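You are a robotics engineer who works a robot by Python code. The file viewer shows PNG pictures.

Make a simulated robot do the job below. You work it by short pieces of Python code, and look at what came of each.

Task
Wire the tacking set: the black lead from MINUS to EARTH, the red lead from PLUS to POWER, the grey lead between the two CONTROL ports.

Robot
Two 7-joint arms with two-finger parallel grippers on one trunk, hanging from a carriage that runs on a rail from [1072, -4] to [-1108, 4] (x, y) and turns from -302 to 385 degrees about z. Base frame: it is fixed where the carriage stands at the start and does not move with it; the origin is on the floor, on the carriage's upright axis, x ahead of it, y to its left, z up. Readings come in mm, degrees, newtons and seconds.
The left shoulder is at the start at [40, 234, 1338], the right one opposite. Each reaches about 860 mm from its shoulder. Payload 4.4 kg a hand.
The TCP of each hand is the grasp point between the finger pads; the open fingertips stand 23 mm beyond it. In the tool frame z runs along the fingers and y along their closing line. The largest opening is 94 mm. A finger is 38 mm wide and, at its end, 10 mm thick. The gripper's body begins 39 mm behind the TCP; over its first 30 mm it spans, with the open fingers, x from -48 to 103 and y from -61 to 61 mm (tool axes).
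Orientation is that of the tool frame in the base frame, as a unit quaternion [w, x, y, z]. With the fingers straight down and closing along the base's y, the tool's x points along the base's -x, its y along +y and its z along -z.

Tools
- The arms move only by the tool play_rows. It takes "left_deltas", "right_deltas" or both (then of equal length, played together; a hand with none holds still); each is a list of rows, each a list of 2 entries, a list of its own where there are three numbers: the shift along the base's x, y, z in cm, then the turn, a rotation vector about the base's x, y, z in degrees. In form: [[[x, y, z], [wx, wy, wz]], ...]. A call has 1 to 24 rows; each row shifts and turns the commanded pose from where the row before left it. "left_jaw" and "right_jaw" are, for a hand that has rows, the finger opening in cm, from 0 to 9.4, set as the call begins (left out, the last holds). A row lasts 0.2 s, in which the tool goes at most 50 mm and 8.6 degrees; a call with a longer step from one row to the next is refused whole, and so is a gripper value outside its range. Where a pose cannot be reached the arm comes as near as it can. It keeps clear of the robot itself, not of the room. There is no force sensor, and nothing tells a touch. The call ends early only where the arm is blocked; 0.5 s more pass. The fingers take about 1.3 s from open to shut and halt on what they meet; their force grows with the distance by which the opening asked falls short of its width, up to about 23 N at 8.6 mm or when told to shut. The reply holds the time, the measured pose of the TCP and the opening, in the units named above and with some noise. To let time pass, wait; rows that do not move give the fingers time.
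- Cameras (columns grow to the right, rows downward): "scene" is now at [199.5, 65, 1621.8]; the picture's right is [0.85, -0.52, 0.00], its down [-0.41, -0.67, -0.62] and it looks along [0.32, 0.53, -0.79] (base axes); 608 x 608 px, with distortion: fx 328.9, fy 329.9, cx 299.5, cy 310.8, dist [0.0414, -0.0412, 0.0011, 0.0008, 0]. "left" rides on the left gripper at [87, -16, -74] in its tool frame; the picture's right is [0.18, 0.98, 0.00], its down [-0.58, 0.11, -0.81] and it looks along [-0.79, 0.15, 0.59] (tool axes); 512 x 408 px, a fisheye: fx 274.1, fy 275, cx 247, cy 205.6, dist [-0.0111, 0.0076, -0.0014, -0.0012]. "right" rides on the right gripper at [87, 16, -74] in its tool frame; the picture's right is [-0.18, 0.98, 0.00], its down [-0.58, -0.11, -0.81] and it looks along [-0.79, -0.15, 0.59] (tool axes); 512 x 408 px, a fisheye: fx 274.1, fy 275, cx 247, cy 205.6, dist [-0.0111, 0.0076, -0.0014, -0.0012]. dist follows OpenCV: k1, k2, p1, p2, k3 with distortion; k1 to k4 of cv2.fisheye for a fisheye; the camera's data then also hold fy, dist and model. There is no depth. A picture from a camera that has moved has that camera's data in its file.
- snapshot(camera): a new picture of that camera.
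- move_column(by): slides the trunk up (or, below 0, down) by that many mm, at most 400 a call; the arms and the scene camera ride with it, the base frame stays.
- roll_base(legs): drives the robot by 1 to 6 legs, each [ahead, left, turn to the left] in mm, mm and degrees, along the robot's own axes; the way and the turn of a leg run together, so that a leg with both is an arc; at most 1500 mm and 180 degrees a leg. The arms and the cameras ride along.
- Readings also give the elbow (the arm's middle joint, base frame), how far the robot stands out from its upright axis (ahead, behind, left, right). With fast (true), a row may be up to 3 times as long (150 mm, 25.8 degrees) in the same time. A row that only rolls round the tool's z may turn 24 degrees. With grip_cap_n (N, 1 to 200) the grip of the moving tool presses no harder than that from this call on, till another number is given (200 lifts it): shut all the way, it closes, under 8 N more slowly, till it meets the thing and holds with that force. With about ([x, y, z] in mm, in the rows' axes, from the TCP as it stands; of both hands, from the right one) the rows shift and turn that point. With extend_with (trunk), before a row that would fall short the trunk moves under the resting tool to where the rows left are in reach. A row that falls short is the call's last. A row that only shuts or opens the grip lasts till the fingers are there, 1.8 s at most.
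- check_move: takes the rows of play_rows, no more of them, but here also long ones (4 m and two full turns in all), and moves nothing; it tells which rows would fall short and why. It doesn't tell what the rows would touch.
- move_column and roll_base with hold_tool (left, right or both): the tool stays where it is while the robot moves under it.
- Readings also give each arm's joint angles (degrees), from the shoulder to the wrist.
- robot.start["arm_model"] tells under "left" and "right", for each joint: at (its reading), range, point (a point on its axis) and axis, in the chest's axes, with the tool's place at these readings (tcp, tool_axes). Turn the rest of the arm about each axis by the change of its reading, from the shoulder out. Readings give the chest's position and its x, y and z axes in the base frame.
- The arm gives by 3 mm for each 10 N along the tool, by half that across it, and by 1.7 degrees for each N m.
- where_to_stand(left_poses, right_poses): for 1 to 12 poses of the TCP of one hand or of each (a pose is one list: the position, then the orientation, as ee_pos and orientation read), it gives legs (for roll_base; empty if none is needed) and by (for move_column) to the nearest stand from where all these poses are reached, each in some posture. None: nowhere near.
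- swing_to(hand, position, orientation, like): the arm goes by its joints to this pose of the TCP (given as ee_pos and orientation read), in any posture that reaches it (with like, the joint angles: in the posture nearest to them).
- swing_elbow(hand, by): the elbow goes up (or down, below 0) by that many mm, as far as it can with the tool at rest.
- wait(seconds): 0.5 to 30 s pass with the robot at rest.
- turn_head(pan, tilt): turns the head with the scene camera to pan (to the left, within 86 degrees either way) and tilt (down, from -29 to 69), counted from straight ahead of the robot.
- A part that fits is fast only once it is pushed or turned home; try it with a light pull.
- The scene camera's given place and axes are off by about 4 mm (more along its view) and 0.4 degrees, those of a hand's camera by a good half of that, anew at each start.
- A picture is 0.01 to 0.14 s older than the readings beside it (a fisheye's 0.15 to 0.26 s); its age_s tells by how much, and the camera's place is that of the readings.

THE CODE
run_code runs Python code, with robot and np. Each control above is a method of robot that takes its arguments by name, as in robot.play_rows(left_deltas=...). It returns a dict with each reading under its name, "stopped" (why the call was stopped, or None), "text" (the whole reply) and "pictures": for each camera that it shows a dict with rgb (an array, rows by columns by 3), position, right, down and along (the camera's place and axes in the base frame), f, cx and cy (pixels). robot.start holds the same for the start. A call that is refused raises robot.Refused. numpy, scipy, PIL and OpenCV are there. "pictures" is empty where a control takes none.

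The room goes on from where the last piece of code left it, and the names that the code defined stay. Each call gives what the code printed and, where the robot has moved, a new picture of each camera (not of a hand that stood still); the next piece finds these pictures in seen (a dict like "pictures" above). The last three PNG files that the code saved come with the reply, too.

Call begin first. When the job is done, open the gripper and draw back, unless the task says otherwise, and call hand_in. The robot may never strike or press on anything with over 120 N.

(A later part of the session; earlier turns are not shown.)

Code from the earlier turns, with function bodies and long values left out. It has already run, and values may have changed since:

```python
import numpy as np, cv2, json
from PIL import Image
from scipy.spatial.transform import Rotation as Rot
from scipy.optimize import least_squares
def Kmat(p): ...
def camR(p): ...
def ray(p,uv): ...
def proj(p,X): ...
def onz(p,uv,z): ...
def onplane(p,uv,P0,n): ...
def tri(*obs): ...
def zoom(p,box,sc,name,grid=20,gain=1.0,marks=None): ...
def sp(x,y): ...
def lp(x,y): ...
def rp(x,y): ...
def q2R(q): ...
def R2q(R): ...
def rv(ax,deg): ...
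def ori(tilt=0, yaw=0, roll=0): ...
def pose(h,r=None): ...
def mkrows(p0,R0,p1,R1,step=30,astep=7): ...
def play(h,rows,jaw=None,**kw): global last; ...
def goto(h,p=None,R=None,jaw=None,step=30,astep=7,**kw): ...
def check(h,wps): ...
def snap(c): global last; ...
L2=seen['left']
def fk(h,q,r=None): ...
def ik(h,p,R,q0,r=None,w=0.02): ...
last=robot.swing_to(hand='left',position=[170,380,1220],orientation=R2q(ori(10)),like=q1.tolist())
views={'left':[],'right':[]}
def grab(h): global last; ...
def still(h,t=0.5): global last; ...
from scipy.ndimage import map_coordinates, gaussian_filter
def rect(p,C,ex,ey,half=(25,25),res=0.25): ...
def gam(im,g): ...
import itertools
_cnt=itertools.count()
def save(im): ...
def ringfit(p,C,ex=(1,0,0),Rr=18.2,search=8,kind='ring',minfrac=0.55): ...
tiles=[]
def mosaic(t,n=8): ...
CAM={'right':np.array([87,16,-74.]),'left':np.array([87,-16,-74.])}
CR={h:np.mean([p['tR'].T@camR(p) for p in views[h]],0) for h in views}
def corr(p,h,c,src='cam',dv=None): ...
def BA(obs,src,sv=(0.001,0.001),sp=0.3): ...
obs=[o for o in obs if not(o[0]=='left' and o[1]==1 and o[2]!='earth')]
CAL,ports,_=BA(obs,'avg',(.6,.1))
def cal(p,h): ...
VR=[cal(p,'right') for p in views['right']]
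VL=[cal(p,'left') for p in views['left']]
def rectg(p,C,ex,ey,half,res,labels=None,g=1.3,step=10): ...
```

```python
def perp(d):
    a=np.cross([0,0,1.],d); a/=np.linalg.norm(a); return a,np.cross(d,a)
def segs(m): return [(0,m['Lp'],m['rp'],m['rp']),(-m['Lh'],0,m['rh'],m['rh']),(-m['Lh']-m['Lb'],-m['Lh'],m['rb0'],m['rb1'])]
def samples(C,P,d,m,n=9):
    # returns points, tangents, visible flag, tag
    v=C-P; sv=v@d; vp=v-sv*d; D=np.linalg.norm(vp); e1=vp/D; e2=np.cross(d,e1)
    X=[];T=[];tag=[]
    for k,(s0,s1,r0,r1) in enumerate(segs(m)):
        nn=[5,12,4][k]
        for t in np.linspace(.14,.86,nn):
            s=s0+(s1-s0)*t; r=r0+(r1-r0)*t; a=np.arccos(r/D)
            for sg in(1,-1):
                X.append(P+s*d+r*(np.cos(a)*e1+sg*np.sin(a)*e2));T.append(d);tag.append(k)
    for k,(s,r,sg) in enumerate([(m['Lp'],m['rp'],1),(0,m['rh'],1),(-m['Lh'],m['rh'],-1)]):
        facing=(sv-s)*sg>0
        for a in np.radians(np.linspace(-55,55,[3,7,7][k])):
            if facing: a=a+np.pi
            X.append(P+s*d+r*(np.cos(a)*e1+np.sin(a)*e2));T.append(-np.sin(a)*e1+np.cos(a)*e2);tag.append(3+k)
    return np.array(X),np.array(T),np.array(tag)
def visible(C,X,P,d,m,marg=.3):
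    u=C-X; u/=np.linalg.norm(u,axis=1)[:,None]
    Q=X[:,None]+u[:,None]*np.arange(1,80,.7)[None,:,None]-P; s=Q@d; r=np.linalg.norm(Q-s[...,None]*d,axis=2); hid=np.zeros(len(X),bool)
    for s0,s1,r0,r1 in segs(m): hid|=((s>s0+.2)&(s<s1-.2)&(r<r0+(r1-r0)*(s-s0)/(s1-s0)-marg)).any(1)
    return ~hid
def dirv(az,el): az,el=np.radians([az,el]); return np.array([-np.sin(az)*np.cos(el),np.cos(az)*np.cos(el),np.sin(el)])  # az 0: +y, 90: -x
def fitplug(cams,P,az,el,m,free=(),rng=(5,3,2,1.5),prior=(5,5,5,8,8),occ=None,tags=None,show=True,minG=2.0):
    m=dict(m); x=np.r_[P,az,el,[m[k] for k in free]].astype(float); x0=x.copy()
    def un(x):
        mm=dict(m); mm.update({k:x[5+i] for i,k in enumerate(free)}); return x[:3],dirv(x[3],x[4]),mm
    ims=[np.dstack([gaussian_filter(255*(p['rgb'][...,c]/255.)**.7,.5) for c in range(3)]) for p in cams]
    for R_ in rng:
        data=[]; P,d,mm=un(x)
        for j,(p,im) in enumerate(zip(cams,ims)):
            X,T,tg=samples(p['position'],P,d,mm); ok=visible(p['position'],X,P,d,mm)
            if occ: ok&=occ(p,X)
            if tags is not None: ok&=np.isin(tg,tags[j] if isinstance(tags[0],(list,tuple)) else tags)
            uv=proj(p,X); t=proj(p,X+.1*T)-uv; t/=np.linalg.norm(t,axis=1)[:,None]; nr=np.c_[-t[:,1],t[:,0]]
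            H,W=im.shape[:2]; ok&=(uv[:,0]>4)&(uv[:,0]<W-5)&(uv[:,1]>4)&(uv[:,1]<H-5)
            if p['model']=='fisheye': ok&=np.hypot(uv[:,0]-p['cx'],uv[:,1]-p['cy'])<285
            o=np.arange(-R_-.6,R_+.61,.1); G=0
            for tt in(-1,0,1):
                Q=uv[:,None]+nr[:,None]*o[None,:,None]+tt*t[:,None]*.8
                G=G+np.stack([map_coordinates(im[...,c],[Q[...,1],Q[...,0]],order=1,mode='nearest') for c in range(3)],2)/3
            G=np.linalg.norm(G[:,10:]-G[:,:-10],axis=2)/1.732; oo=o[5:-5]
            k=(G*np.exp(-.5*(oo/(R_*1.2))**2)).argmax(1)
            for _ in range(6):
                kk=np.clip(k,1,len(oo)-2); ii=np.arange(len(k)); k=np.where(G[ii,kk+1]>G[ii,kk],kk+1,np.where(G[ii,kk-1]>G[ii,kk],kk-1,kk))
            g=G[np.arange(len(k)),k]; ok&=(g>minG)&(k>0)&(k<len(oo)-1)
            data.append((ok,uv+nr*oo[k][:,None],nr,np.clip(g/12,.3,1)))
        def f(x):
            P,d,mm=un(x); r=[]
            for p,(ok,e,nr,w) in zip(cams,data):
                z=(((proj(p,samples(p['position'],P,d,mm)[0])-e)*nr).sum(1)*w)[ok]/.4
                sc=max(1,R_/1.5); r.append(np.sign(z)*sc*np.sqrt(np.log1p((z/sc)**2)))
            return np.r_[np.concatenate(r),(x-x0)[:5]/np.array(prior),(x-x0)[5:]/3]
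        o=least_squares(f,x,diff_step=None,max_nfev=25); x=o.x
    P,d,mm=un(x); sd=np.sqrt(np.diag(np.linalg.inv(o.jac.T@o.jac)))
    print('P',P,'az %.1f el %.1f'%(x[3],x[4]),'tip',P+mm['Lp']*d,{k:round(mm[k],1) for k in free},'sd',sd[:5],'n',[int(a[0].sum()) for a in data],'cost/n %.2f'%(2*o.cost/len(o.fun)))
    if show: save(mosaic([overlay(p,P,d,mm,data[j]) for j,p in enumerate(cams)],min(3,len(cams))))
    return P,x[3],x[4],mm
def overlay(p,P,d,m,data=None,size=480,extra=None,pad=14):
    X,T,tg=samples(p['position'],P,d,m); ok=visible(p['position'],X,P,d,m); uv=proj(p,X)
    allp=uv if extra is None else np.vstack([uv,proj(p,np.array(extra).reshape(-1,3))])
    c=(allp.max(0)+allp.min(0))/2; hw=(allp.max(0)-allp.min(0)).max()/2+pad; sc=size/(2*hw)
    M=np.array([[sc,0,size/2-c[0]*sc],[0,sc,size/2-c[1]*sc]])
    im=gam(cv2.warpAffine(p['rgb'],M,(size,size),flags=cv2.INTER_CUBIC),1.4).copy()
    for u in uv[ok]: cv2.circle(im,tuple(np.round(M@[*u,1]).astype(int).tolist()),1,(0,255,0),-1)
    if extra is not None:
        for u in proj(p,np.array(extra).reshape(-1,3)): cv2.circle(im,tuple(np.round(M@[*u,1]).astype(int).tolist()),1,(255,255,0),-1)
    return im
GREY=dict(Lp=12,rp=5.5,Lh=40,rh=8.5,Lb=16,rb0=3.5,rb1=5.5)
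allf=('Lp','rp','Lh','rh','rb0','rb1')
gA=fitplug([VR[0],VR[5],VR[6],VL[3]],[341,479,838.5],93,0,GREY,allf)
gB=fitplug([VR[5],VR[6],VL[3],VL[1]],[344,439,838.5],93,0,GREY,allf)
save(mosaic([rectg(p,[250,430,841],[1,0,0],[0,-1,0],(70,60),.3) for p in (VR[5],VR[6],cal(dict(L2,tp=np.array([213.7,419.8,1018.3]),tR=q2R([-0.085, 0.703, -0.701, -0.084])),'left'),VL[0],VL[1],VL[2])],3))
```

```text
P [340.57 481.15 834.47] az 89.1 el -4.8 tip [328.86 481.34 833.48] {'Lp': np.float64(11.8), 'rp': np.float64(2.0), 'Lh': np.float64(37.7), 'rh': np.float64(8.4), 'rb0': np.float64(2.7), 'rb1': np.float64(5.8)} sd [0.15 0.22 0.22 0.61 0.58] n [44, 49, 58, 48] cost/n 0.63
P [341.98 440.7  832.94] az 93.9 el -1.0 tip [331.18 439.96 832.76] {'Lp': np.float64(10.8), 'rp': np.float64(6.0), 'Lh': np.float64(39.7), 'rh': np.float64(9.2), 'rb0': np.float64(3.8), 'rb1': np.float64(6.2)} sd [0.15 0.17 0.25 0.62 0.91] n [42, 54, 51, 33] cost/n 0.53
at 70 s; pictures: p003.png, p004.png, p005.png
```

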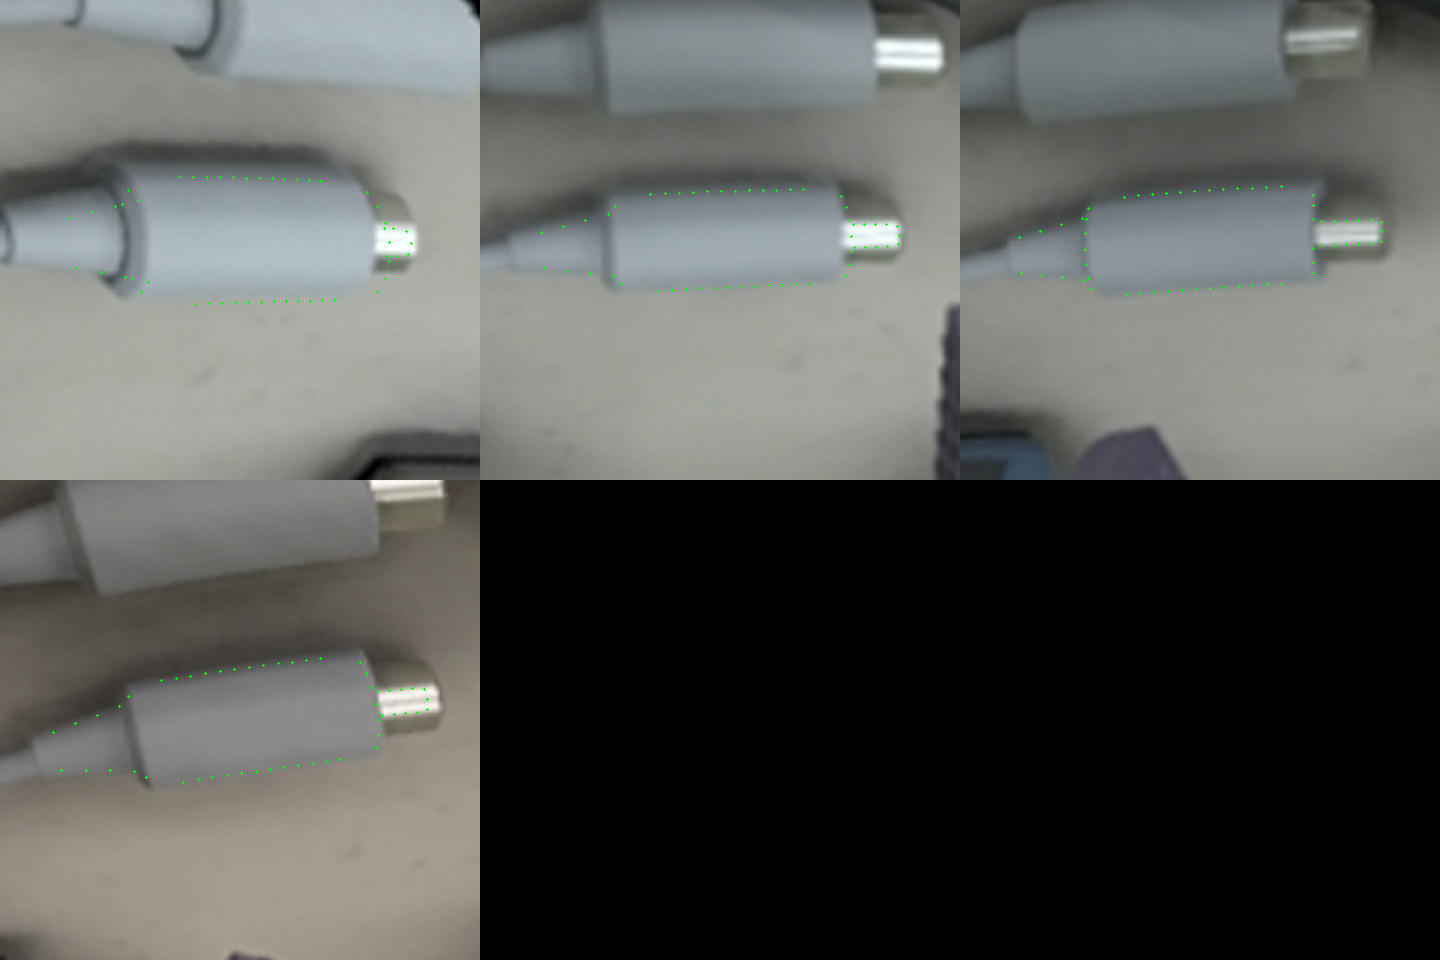

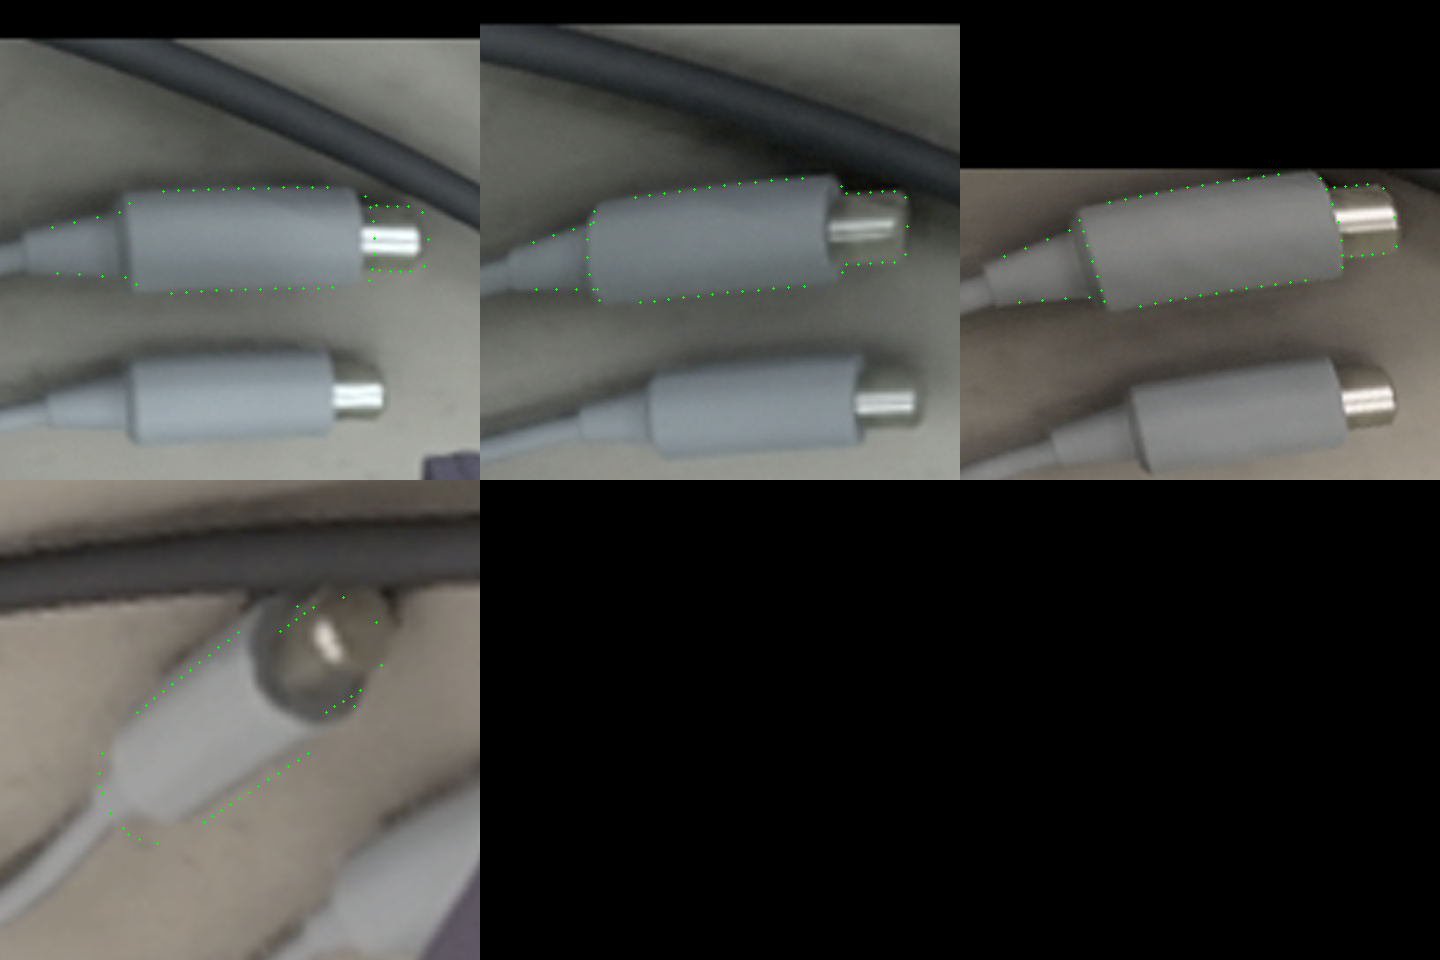

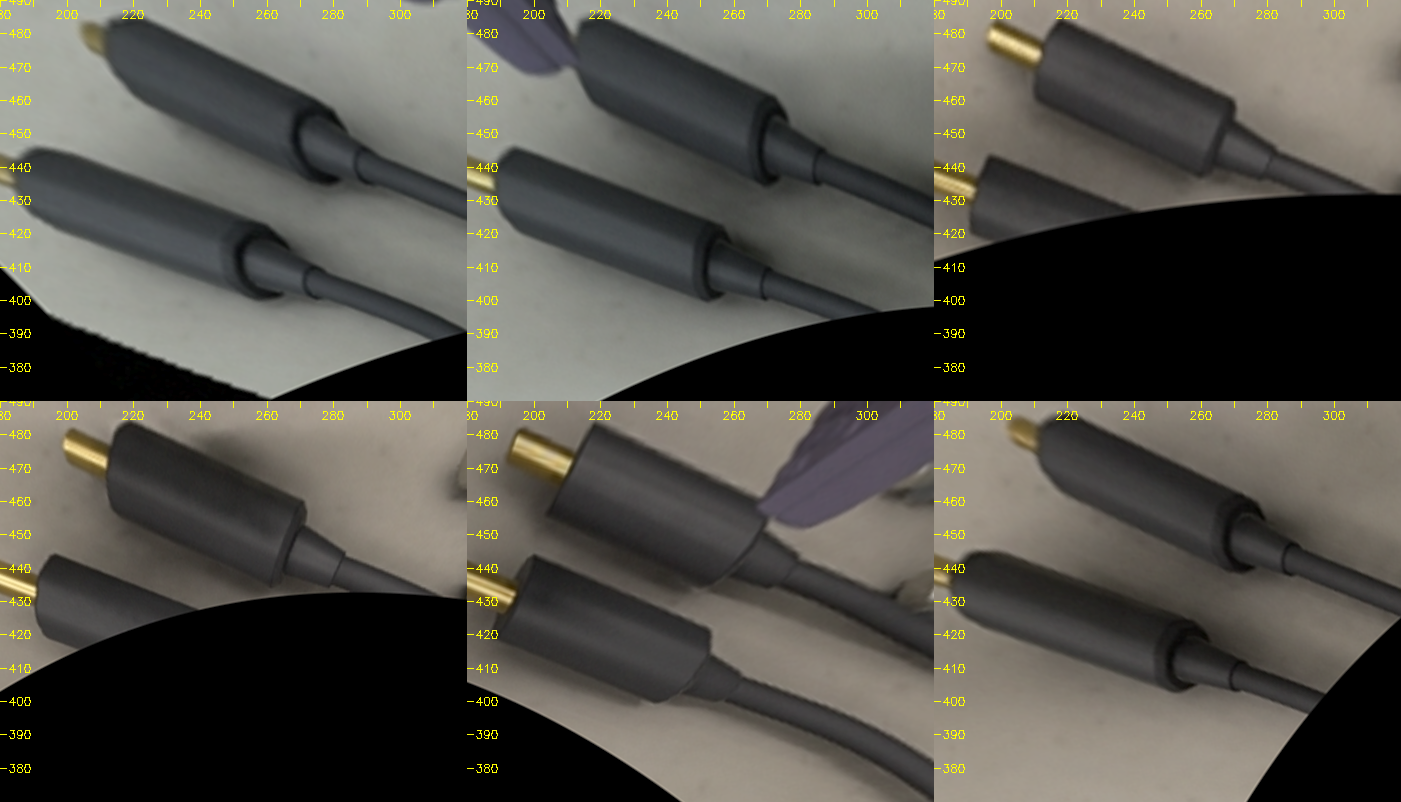

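```python
POW=dict(Lp=18,rp=4,Lh=58,rh=11.5,Lb=18,rb0=4.8,rb1=7)
bA=fitplug([VR[5],VR[6],VL[0],VL[1],VL[2]],[214,471,838],68,0,POW,allf)
bB=fitplug([VR[5],VR[6],VL[1],VL[2]],[194,431,838],72,0,POW,allf)
def ncc(p,q,C,half):
    out=[]
    for z in np.arange(818,836,1.):
        a=[rect(x,[C[0],C[1],z],[1,0,0],[0,-1,0],half,.5).astype(float).mean(2) for x in(p,q)]
        a=[gaussian_filter(x,1.5)-gaussian_filter(x,6) for x in a]
        out.append((z,round(float(np.corrcoef(a[0].ravel(),a[1].ravel())[0,1]),2)))
    return sorted(out,key=lambda a:-a[1])[:4]
print(ncc(VR[5],VR[6],[370,515],(30,12)))
print(ncc(VR[5],VL[3],[370,515],(30,12)))
print(ncc(VL[0],VL[2],[250,510],(30,12)))
print(ncc(VR[3],VR[4],[550,400],(30,20)))
print(ncc(VR[3],VL[5],[550,400],(30,20)))
print(ncc(VR[0],VR[1],[600,470],(30,12)))
```

```text
P [214.38 478.84 831.44] az 66.3 el 2.0 tip [197.67 486.16 832.09] {'Lp': np.float64(18.2), 'rp': np.float64(1.6), 'Lh': np.float64(56.1), 'rh': np.float64(11.8), 'rb0': np.float64(5.5), 'rb1': np.float64(7.8)} sd [0.12 0.15 0.15 0.19 0.25] n [45, 43, 50, 42, 43] cost/n 0.70
P [193.16 435.34 835.58] az 71.4 el 5.3 tip [177.38 440.64 837.12] {'Lp': np.float64(16.7), 'rp': np.float64(1.6), 'Lh': np.float64(61.2), 'rh': np.float64(11.9), 'rb0': np.float64(4.2), 'rb1': np.float64(12.7)} sd [0.24 0.18 0.2  0.18 0.37] n [39, 45, 48, 38] cost/n 0.59
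[(np.float64(827.0), 0.61), (np.float64(828.0), 0.56), (np.float64(826.0), 0.49), (np.float64(825.0), 0.38)]
[(np.float64(820.0), 0.8), (np.float64(821.0), 0.8), (np.float64(822.0), 0.8), (np.float64(819.0), 0.79)]
[(np.float64(821.0), 0.47), (np.float64(822.0), 0.46), (np.float64(820.0), 0.43), (np.float64(823.0), 0.4)]
[(np.float64(820.0), -0.0), (np.float64(819.0), -0.01), (np.float64(818.0), -0.02), (np.float64(821.0), -0.02)]
[(np.float64(835.0), 0.6), (np.float64(834.0), 0.57), (np.float64(833.0), 0.53), (np.float64(832.0), 0.49)]
[(np.float64(832.0), 0.33), (np.float64(833.0), 0.33), (np.float64(831.0), 0.31), (np.float64(834.0), 0.3)]
at 70 s; pictures: p006.png, p007.png
```

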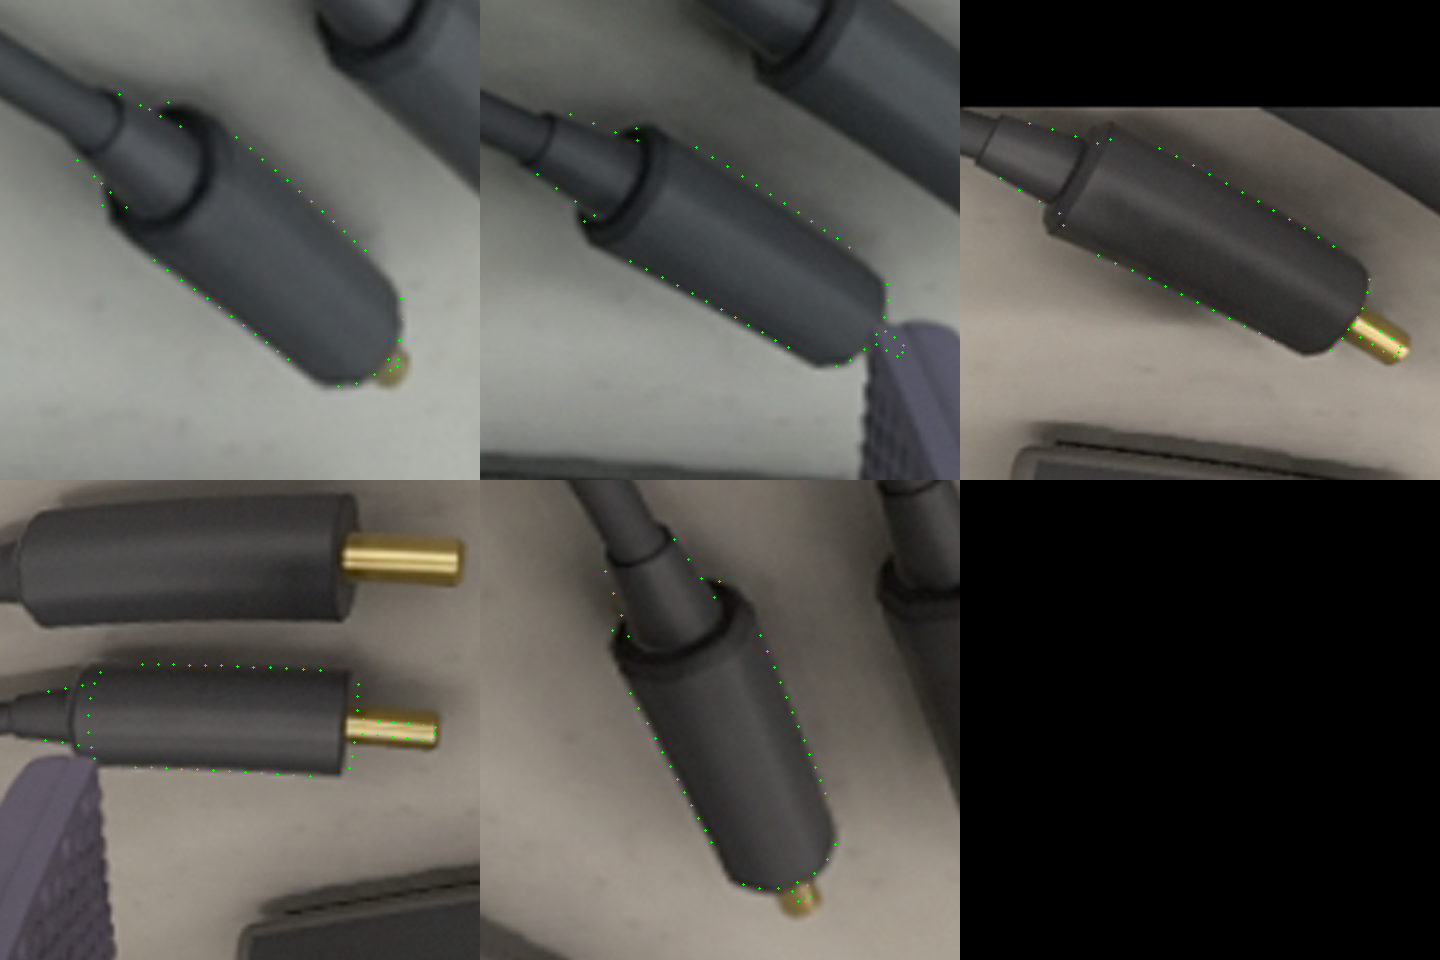

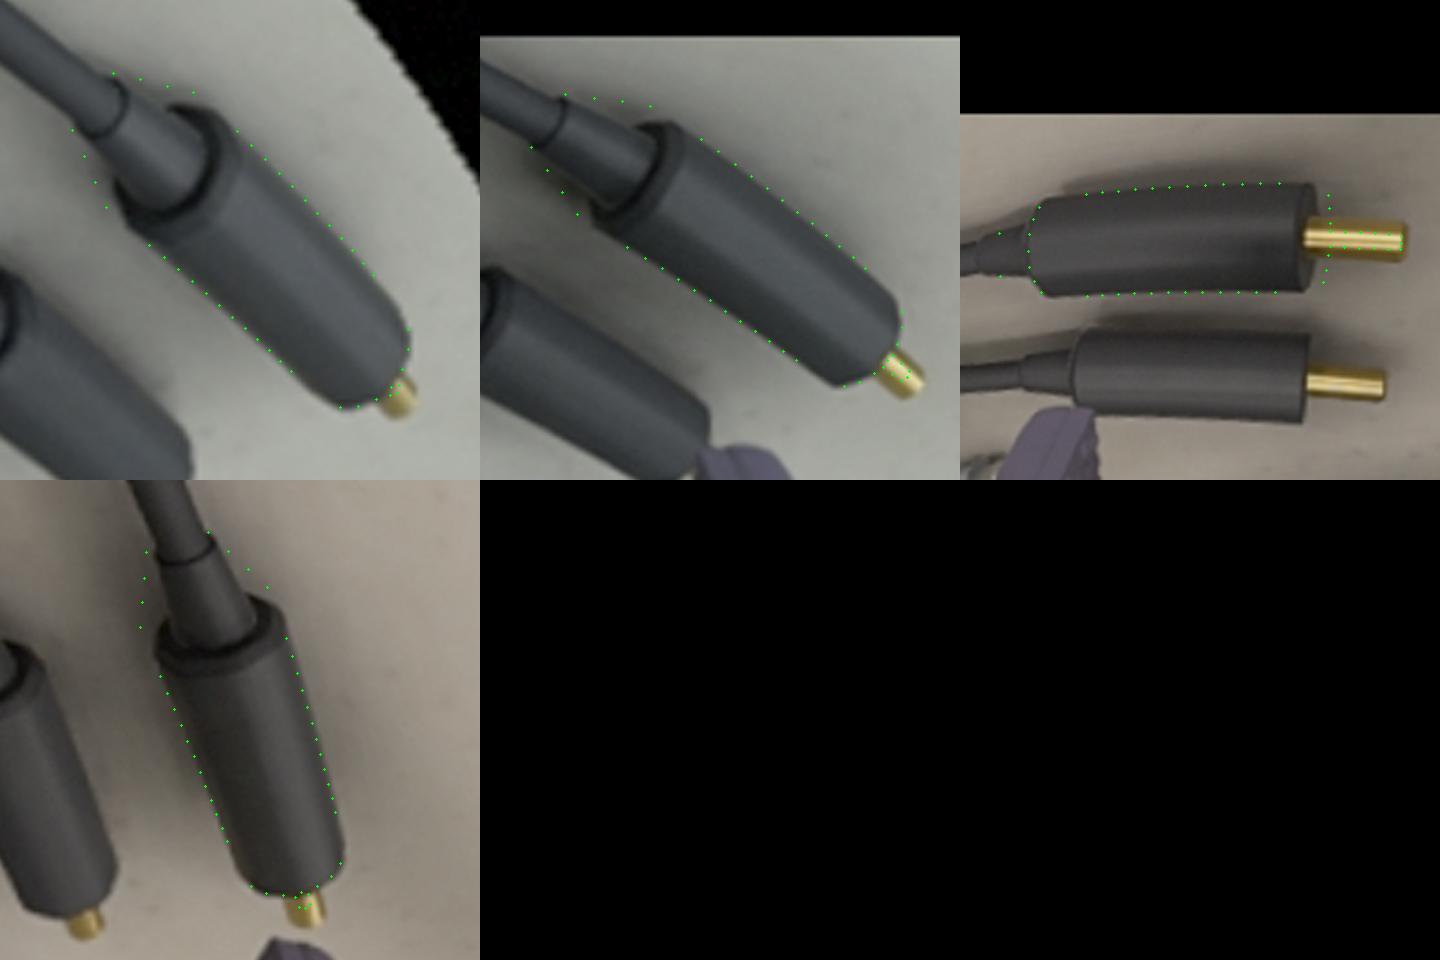

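```python
def chans(p,col):
    a=p['rgb'].astype(float); R,G,B=a[...,0],a[...,1],a[...,2]; L=a.mean(2)
    yel=((R+G)/2-B)/(L+30)*150
    if col=='black': h=-255*(L/255)**.6
    elif col=='red': h=(R-(G+B)/2)/(L+30)*100
    elif col=='grey': h=(B-R)/(L+30)*400
    elif col=='bright': h=255*(L/255)**.6
    if col=='red': yel=(G-B)/(L+30)*150
    if col=='bright': yel=h
    return gaussian_filter(h,.5),gaussian_filter(yel,.5)
def fitplug(cams,P,az,el,m,col,free=(),rng=(6,4,2.5,1.5),prior=(5,5,5,8,8),occ=None,tags=None,show=True,minG=2.0,extra=None,quiet=False):
    m=dict(m); x=np.r_[P,az,el,[m[k] for k in free]].astype(float); x0=x.copy()
    def un(x):
        mm=dict(m); mm.update({k:x[5+i] for i,k in enumerate(free)}); return x[:3],dirv(x[3],x[4]),mm
    cols=col if isinstance(col,(list,tuple)) else [col]*len(cams)
    ims=[chans(p,c) for p,c in zip(cams,cols)]
    for R_ in rng:
        data=[]; P,d,mm=un(x)
        for j,(p,im) in enumerate(zip(cams,ims)):
            X,T,tg=samples(p['position'],P,d,mm); ok=visible(p['position'],X,P,d,mm)
            if occ: ok&=occ(p,X)
            if tags is not None: ok&=np.isin(tg,tags[j] if isinstance(tags[0],(list,tuple)) else tags)
            uv=proj(p,X); t=proj(p,X+.1*T)-uv; t/=np.linalg.norm(t,axis=1)[:,None]; nr=np.c_[-t[:,1],t[:,0]]
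            s_=(X-P)@d; s_=np.where(tg==3,s_-6,np.where(tg>=4,-mm['Lh']/2,s_))
            nr*=np.sign(((proj(p,P+s_[:,None]*d)-uv)*nr).sum(1))[:,None]
            H,W=im[0].shape; ok&=(uv[:,0]>4)&(uv[:,0]<W-5)&(uv[:,1]>4)&(uv[:,1]<H-5)
            if p['model']=='fisheye': ok&=np.hypot(uv[:,0]-p['cx'],uv[:,1]-p['cy'])<285
            o=np.arange(-R_-.6,R_+.61,.1); G=0; pin=np.isin(tg,(0,3))[:,None]
            for tt in(-1,0,1):
                Q=uv[:,None]+nr[:,None]*o[None,:,None]+tt*t[:,None]*.8
                a,b=[map_coordinates(c,[Q[...,1],Q[...,0]],order=1,mode='nearest') for c in im]
                G=G+np.where(pin,b,a)/3
            G=G[:,10:]-G[:,:-10]; oo=o[5:-5]
            k=(G*np.exp(-.5*(oo/(R_*1.2))**2)).argmax(1); ii=np.arange(len(k))
            for _ in range(6):
                kk=np.clip(k,1,len(oo)-2); k=np.where(G[ii,kk+1]>G[ii,kk],kk+1,np.where(G[ii,kk-1]>G[ii,kk],kk-1,kk))
            g=G[ii,k]; ok&=(g>minG)&(k>0)&(k<len(oo)-1)
            data.append((ok,uv+nr*oo[k][:,None],nr,np.clip(g/12,.3,1)*np.where(tg==5,.4,1)))
        def f(x):
            P,d,mm=un(x); r=[]
            for p,(ok,e,nr,w) in zip(cams,data):
                z=(((proj(p,samples(p['position'],P,d,mm)[0])-e)*nr).sum(1)*w)[ok]/.4
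                sc=max(1,R_); r.append(np.sign(z)*sc*np.sqrt(np.log1p((z/sc)**2)))
            return np.r_[np.concatenate(r),(x-x0)[:5]/np.array(prior),(x-x0)[5:]/2]
        o=least_squares(f,x,max_nfev=25); x=o.x
    P,d,mm=un(x); sd=np.sqrt(np.diag(np.linalg.inv(o.jac.T@o.jac)))
    if not quiet: print('P',P,'az %.1f el %.1f'%(x[3],x[4]),'tip',P+mm['Lp']*d,{k:round(float(mm[k]),1) for k in free},'sd',sd[:5],'n',[int(a[0].sum()) for a in data],'cost/n %.2f'%(2*o.cost/len(o.fun)))
    if show: save(mosaic([overlay(p,P,d,mm,extra=extra) for j,p in enumerate(cams)],min(3,len(cams))))
    return P,x[3],x[4],mm
POW=dict(Lp=21,rp=4,Lh=60,rh=11.5,Lb=18,rb0=4.8,rb1=7)
bA=fitplug([VR[5],VR[6],VL[0],VL[1],VL[2]],[214,475,835],66.5,0,POW,'black',allf)
bB=fitplug([VR[5],VR[6],VL[1],VL[2]],[194,434,835],71.5,0,POW,'black',allf)
GREY=dict(Lp=11,rp=6,Lh=40,rh=9,Lb=16,rb0=3.7,rb1=6)
gA=fitplug([VR[0],VR[5],VR[6],VL[3]],[340,480,835],93,0,GREY,'grey',('Lh','rh'),tags=(1,2,4,5))
```

```text
P [214.36 479.32 830.66] az 65.4 el 0.6 tip [197.22 487.15 830.85] {'Lp': 18.9, 'rp': 4.1, 'Lh': 59.9, 'rh': 11.9, 'rb0': 4.9, 'rb1': 7.2} sd [0.11 0.13 0.13 0.15 0.22] n [42, 40, 49, 47, 42] cost/n 0.88
P [193.13 435.23 835.81] az 71.4 el 5.3 tip [176.46 440.84 837.43] {'Lp': 17.7, 'rp': 4.3, 'Lh': 59.1, 'rh': 11.9, 'rb0': 4.3, 'rb1': 10.7} sd [0.21 0.13 0.14 0.12 0.26] n [45, 45, 44, 44] cost/n 0.94
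P [337.94 484.73 829.62] az 93.7 el -1.2 tip [326.96 484.02 829.39] {'Lh': 41.6, 'rh': 9.4} sd [0.21 0.29 0.28 0.84 0.8 ] n [42, 40, 38, 42] cost/n 0.93
at 70 s; pictures: p008.png, p009.png, p010.png
```

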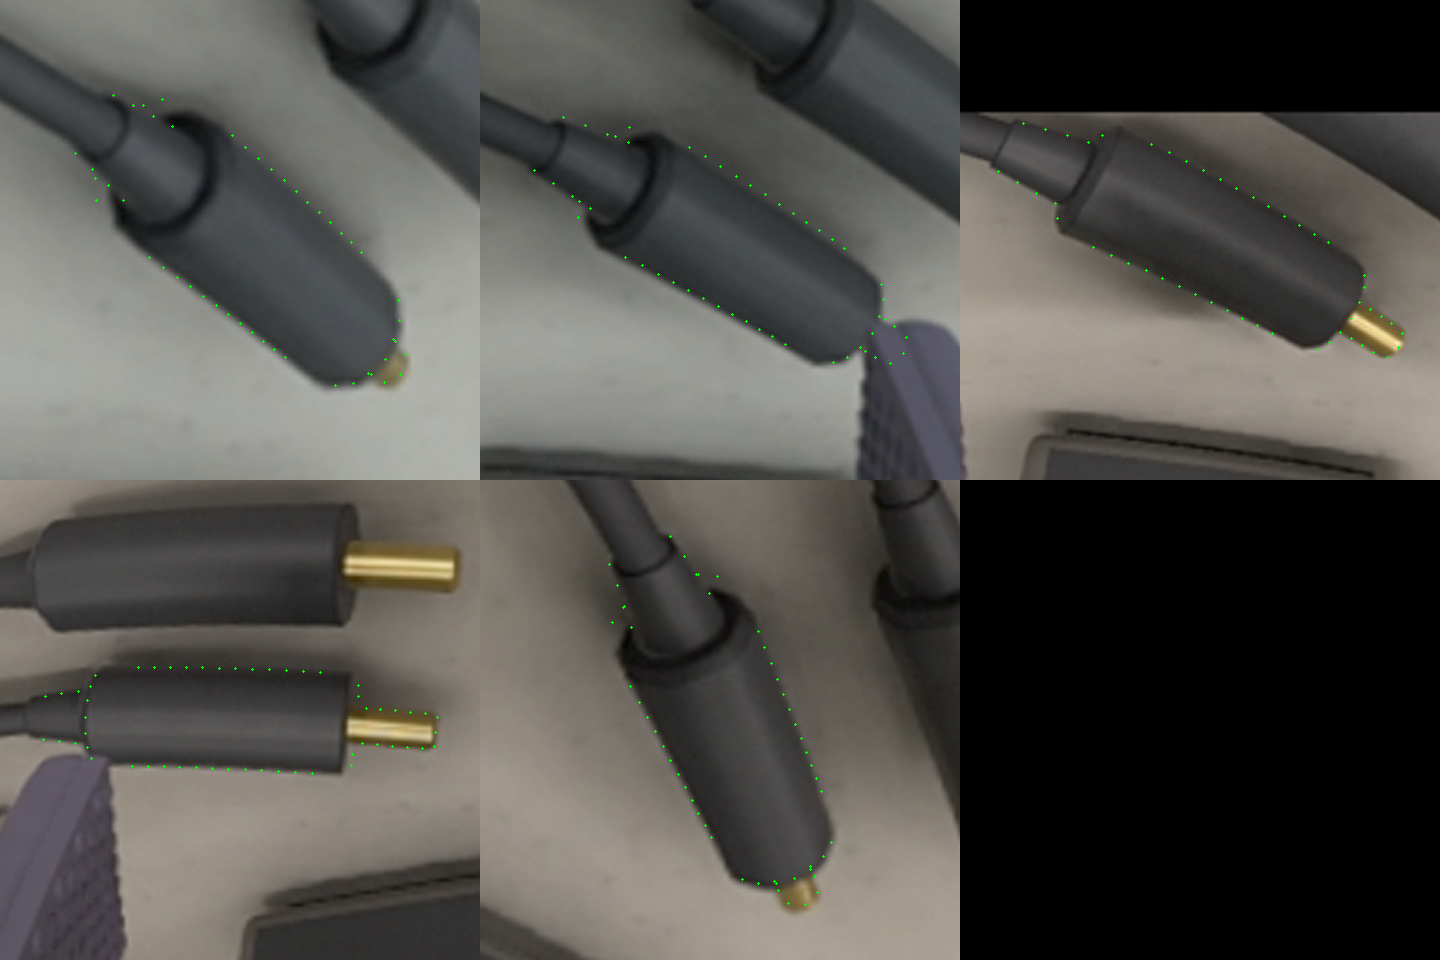

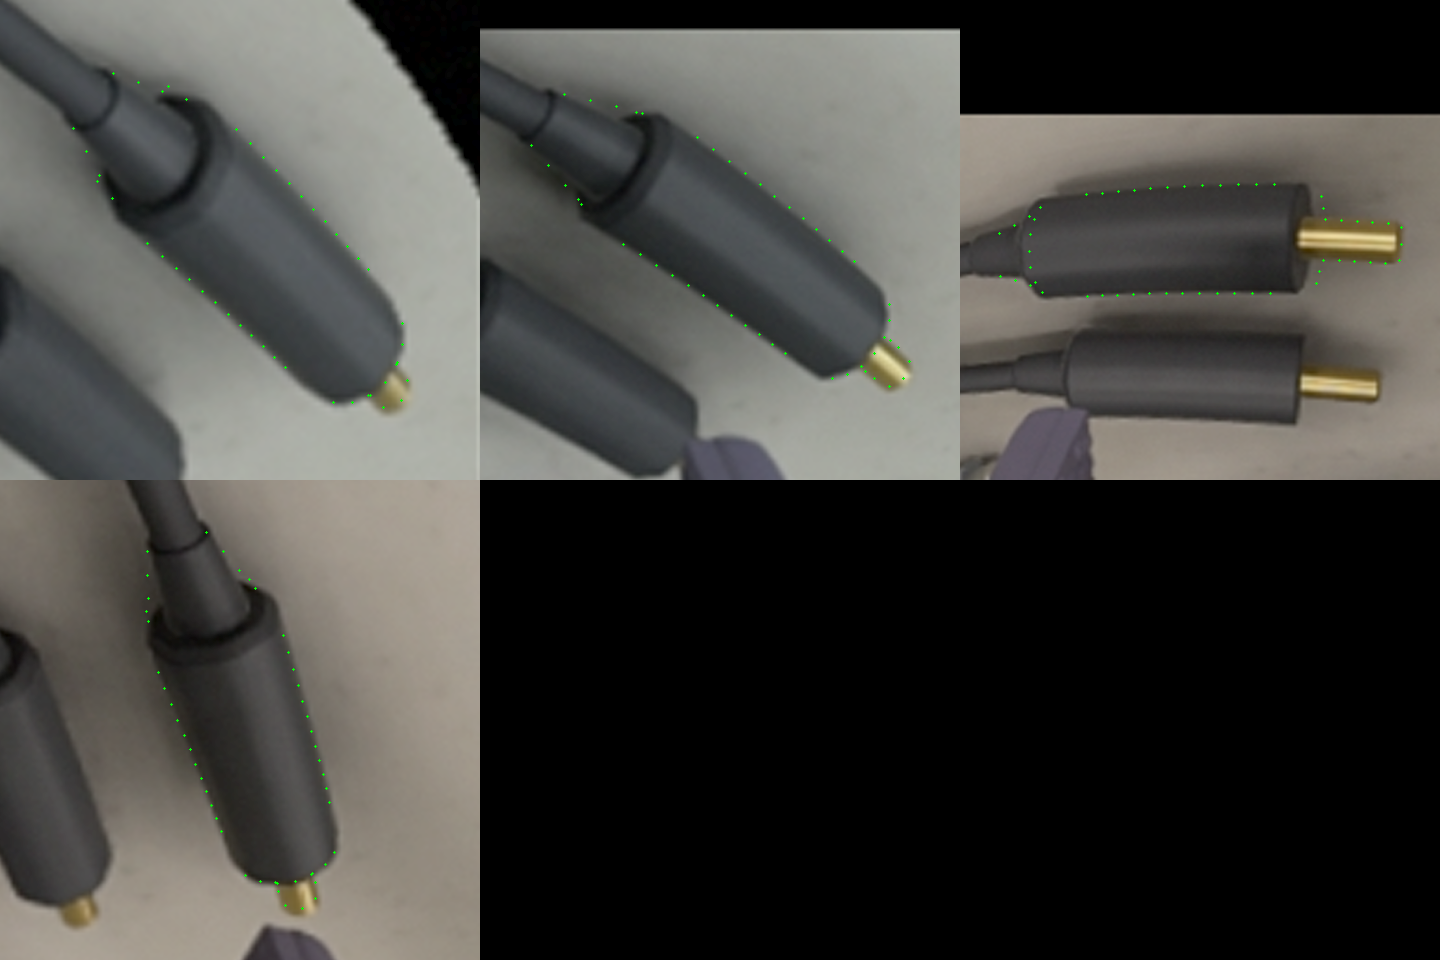

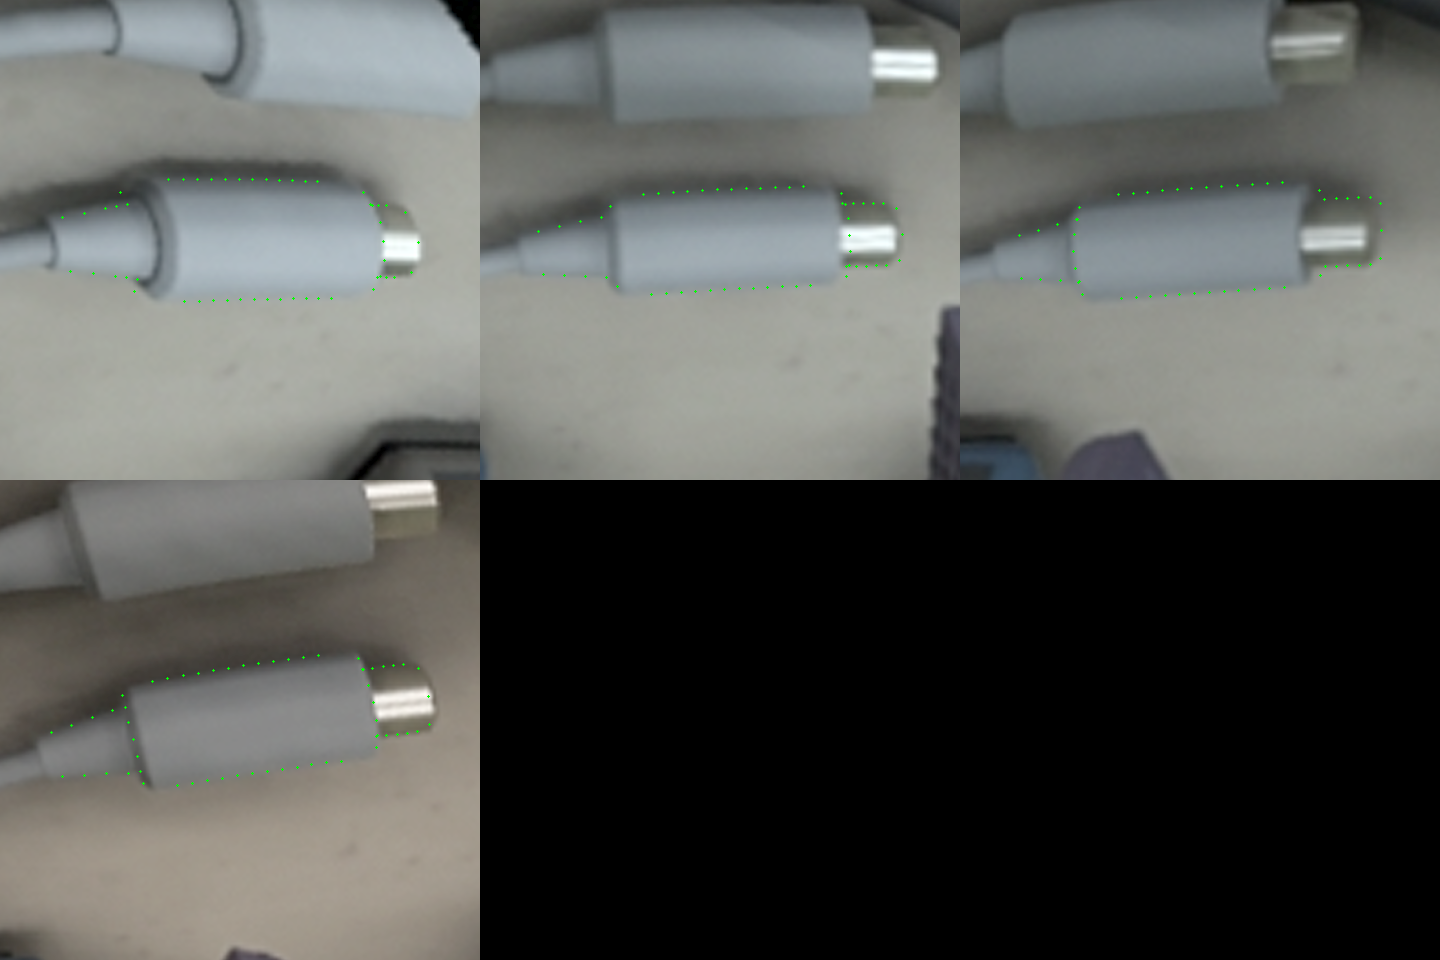

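```python
goto('left',[400,420,980],ori(10,-30))
goto('left',[400,420,930],ori(10,-80))
goto('right',[700,400,1000],ori(0))
W=[]
for p,R in [([700,440,930],ori(-10)),([780,440,920],ori(-5,50)),([690,380,900],ori(0)),([690,455,890],ori(0))]:
    goto('right',p,R); W.append(cal(still('right'),'right'))
Lo=cal(grab('left'),'left')
save(mosaic([rectg(p,[660,450,822.5],[1,0,0],[0,-1,0],(70,70),.3) for p in W+[Lo]],3))
```

```text
left at [400.1 419.5 978.6] err [ 0.1 -0.5 -1.4] rot err [ 0.17  0.03 -0.02] jaw 94.1 J [66.3, 28.5, -96.6, 113.0, 54.8, -77.1, 59.4]
left at [399.5 421.4 930.3] err [-0.5  1.4  0.3] rot err [ 0.18 -0.12 -0.08] jaw 94.1 J [69.6, 27.5, -106.4, 105.5, 63.2, -61.3, 5.7]
right at [700.1 399.3 999.1] err [ 0.1 -0.7 -0.9] rot err [-0.24 -0.08 -0.49] jaw 94.2 J [79.1, 54.5, -108.8, 120.4, -110.3, 70.1, -109.3]
right at [701.1 441.  931.4] err [1.1 1.  1.4] rot err [ 0.02 -0.07  0.09] jaw 94.2 J [74.5, 45.6, -110.1, 100.3, -98.7, 67.2, -123.3]
right at [780.4 438.2 917.9] err [ 0.4 -1.8 -2.1] rot err [-0.31 -0.12  0.33] jaw 94.2 J [88.4, 47.7, -134.4, 101.0, -101.3, 51.0, -172.7]
right at [688.  377.3 899.2] err [-2.  -2.7 -0.8] rot err [ 0.49  0.16 -0.16] jaw 94.2 J [73.9, 47.8, -119.4, 113.6, -121.0, 58.4, -102.4]
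right at [691.6 456.9 890.6] err [1.6 1.9 0.6] rot err [-0.08  0.08  0.08] jaw 94.2 J [74.6, 42.1, -116.6, 98.1, -109.4, 56.0, -115.7]
at 84 s; pictures: scene, right, left, p011.png
```

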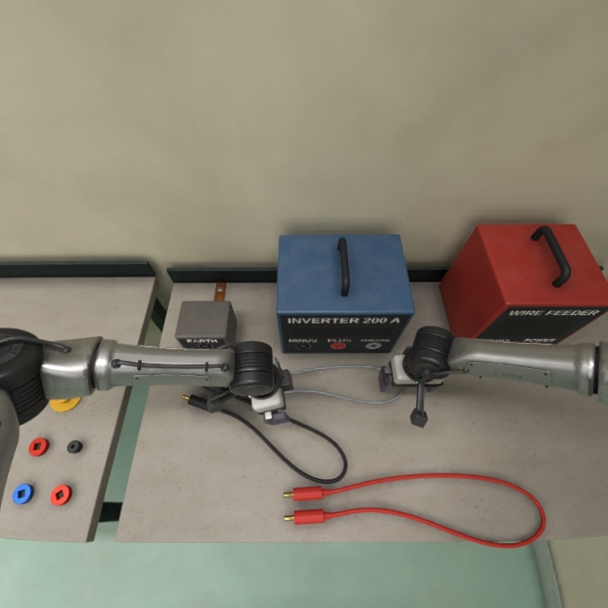

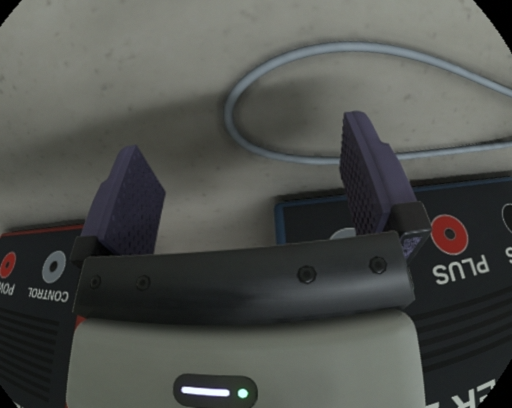

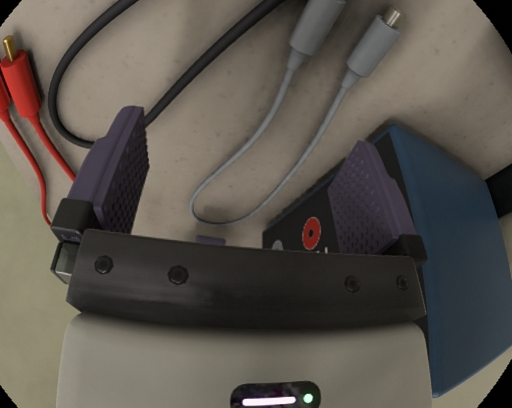

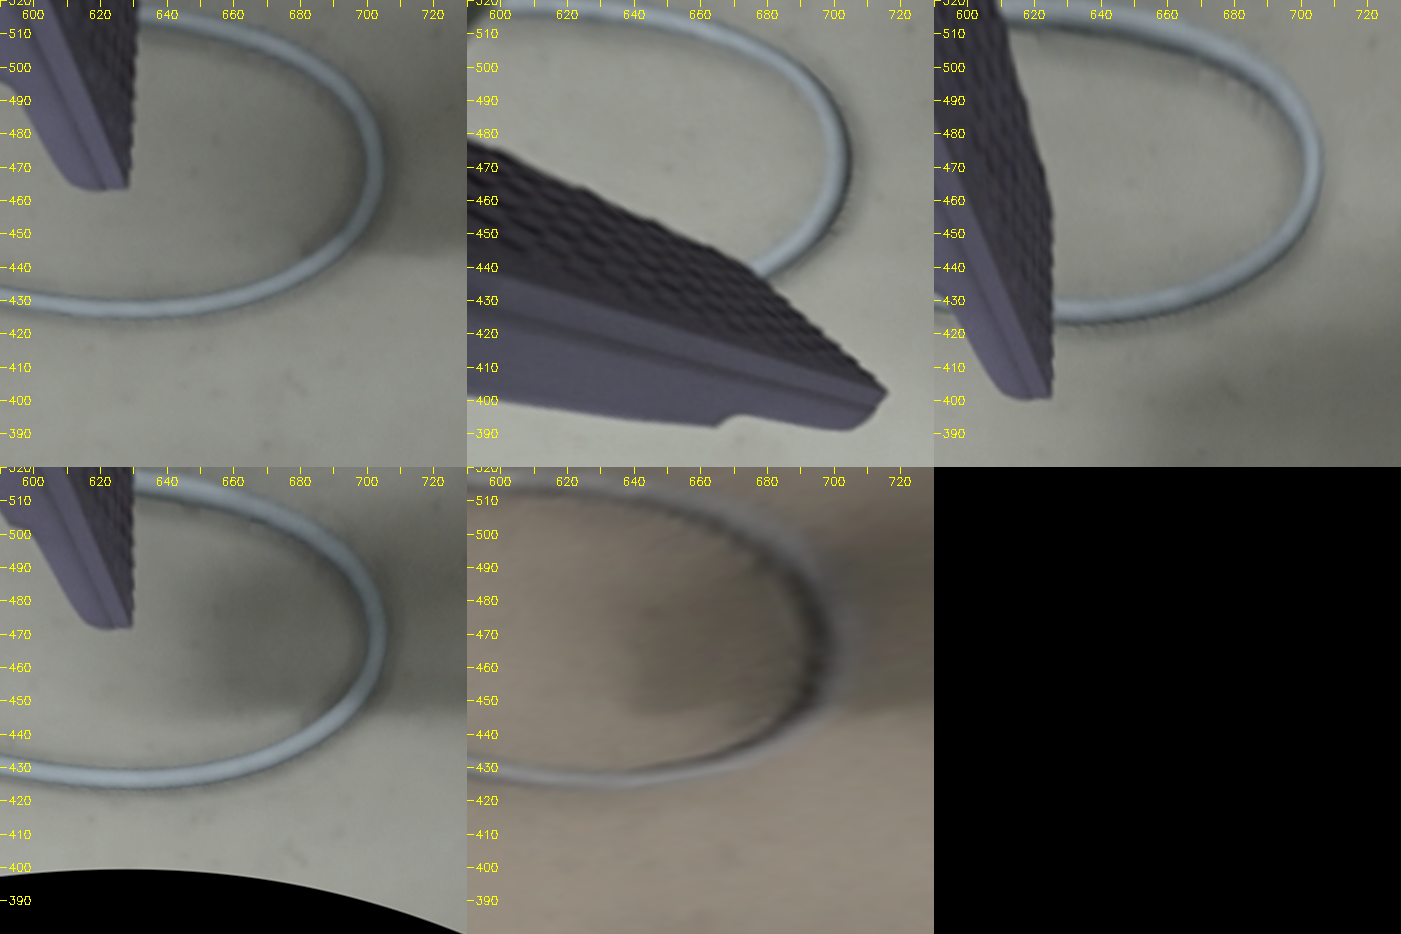

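```python
est={}; log=[]
def meas(h):
    p=grab(h); Rm=camR(p)@CR[h].T
    return (p['position']-Rm@CAM[h]),p['tp'],Rm,p
def reset(h):
    a,b,Rm,p=meas(h); est[h]=[.6*a+.4*b,Rm,0.5]
def go(h,p=None,R=None,jaw=None,step=30,astep=7,upd=True,quiet=False,**kw):
    global last
    p0,R0,var=est[h]
    p=p0 if p is None else np.array(p,float); R=R0 if R is None else R
    r=play(h,mkrows(p0,R0,p,R,step,astep),jaw,**kw)
    short='out of reach' in r['text'] or r['stopped']
    if short: print('!!',[l for l in r['text'].split('\n') if 'reach' in l or 'block' in l],r['stopped']); reset(h); return False
    a,b,Rm,pic=meas(h); log.append((h,p,a,b))
    var+=0.04
    if upd:
        k=var/(var+.5); er=Rot.from_matrix(Rm@R.T).as_rotvec()
        est[h]=[p+k*(.6*a+.4*b-p),Rot.from_rotvec(k*er).as_matrix()@R,var*(1-k)]
    else: est[h]=[p,R,var]
    if not quiet: print(h,p,'cam-err',a-p,'tcp-err',b-p,'rot',Rot.from_matrix(Rm@R.T).as_rotvec(degrees=True),'jaw',r[h+'_grip_width'],'J',r[h+'_joint angles'])
    return True
def jaw(h,w,n=1,**kw):
    r=play(h,[[[0,0,0],[0,0,0]]]*n,w,**kw); print(h,'jaw',r[h+'_grip_width']); return r
reset('left');reset('right')
go('left',[530,440,872],ori(22,-80))
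go('right',[702.5,470,870],ori(0),jaw=3.0)
go('right',[702.5,470,852],ori(0),step=10)
Lo=cal(still('left'),'left'); Ro=cal(grab('right'),'right')
save(zoom(Lo,(150,100,330,240),6,None,gain=1.2))
```

```text
left [530. 440. 872.] cam-err [-0.36 -0.47  0.95] tcp-err [ 0.2 -0.1  1.4] rot [ 0.09 -0.01 -0.11] jaw 94.1 J [60.0, 11.3, -102.7, 84.6, 59.7, -48.7, 2.5]
right [702.5 470.  870. ] cam-err [ 0.77 -0.72 -0.34] tcp-err [ 0.1  1.2 -0.5] rot [-0.22 -0.32 -0.1 ] jaw 30.0 J [72.5, 40.8, -116.6, 92.4, -108.2, 54.0, -119.5]
right [702.5 470.  852. ] cam-err [ 0.01  1.19 -0.55] tcp-err [-1.4 -0.1  0.9] rot [-0.22 -0.29 -0.09] jaw 30.0 J [70.6, 39.5, -116.6, 89.5, -108.5, 52.5, -120.2]
at 88 s; pictures: scene, right, left, p012.png
```

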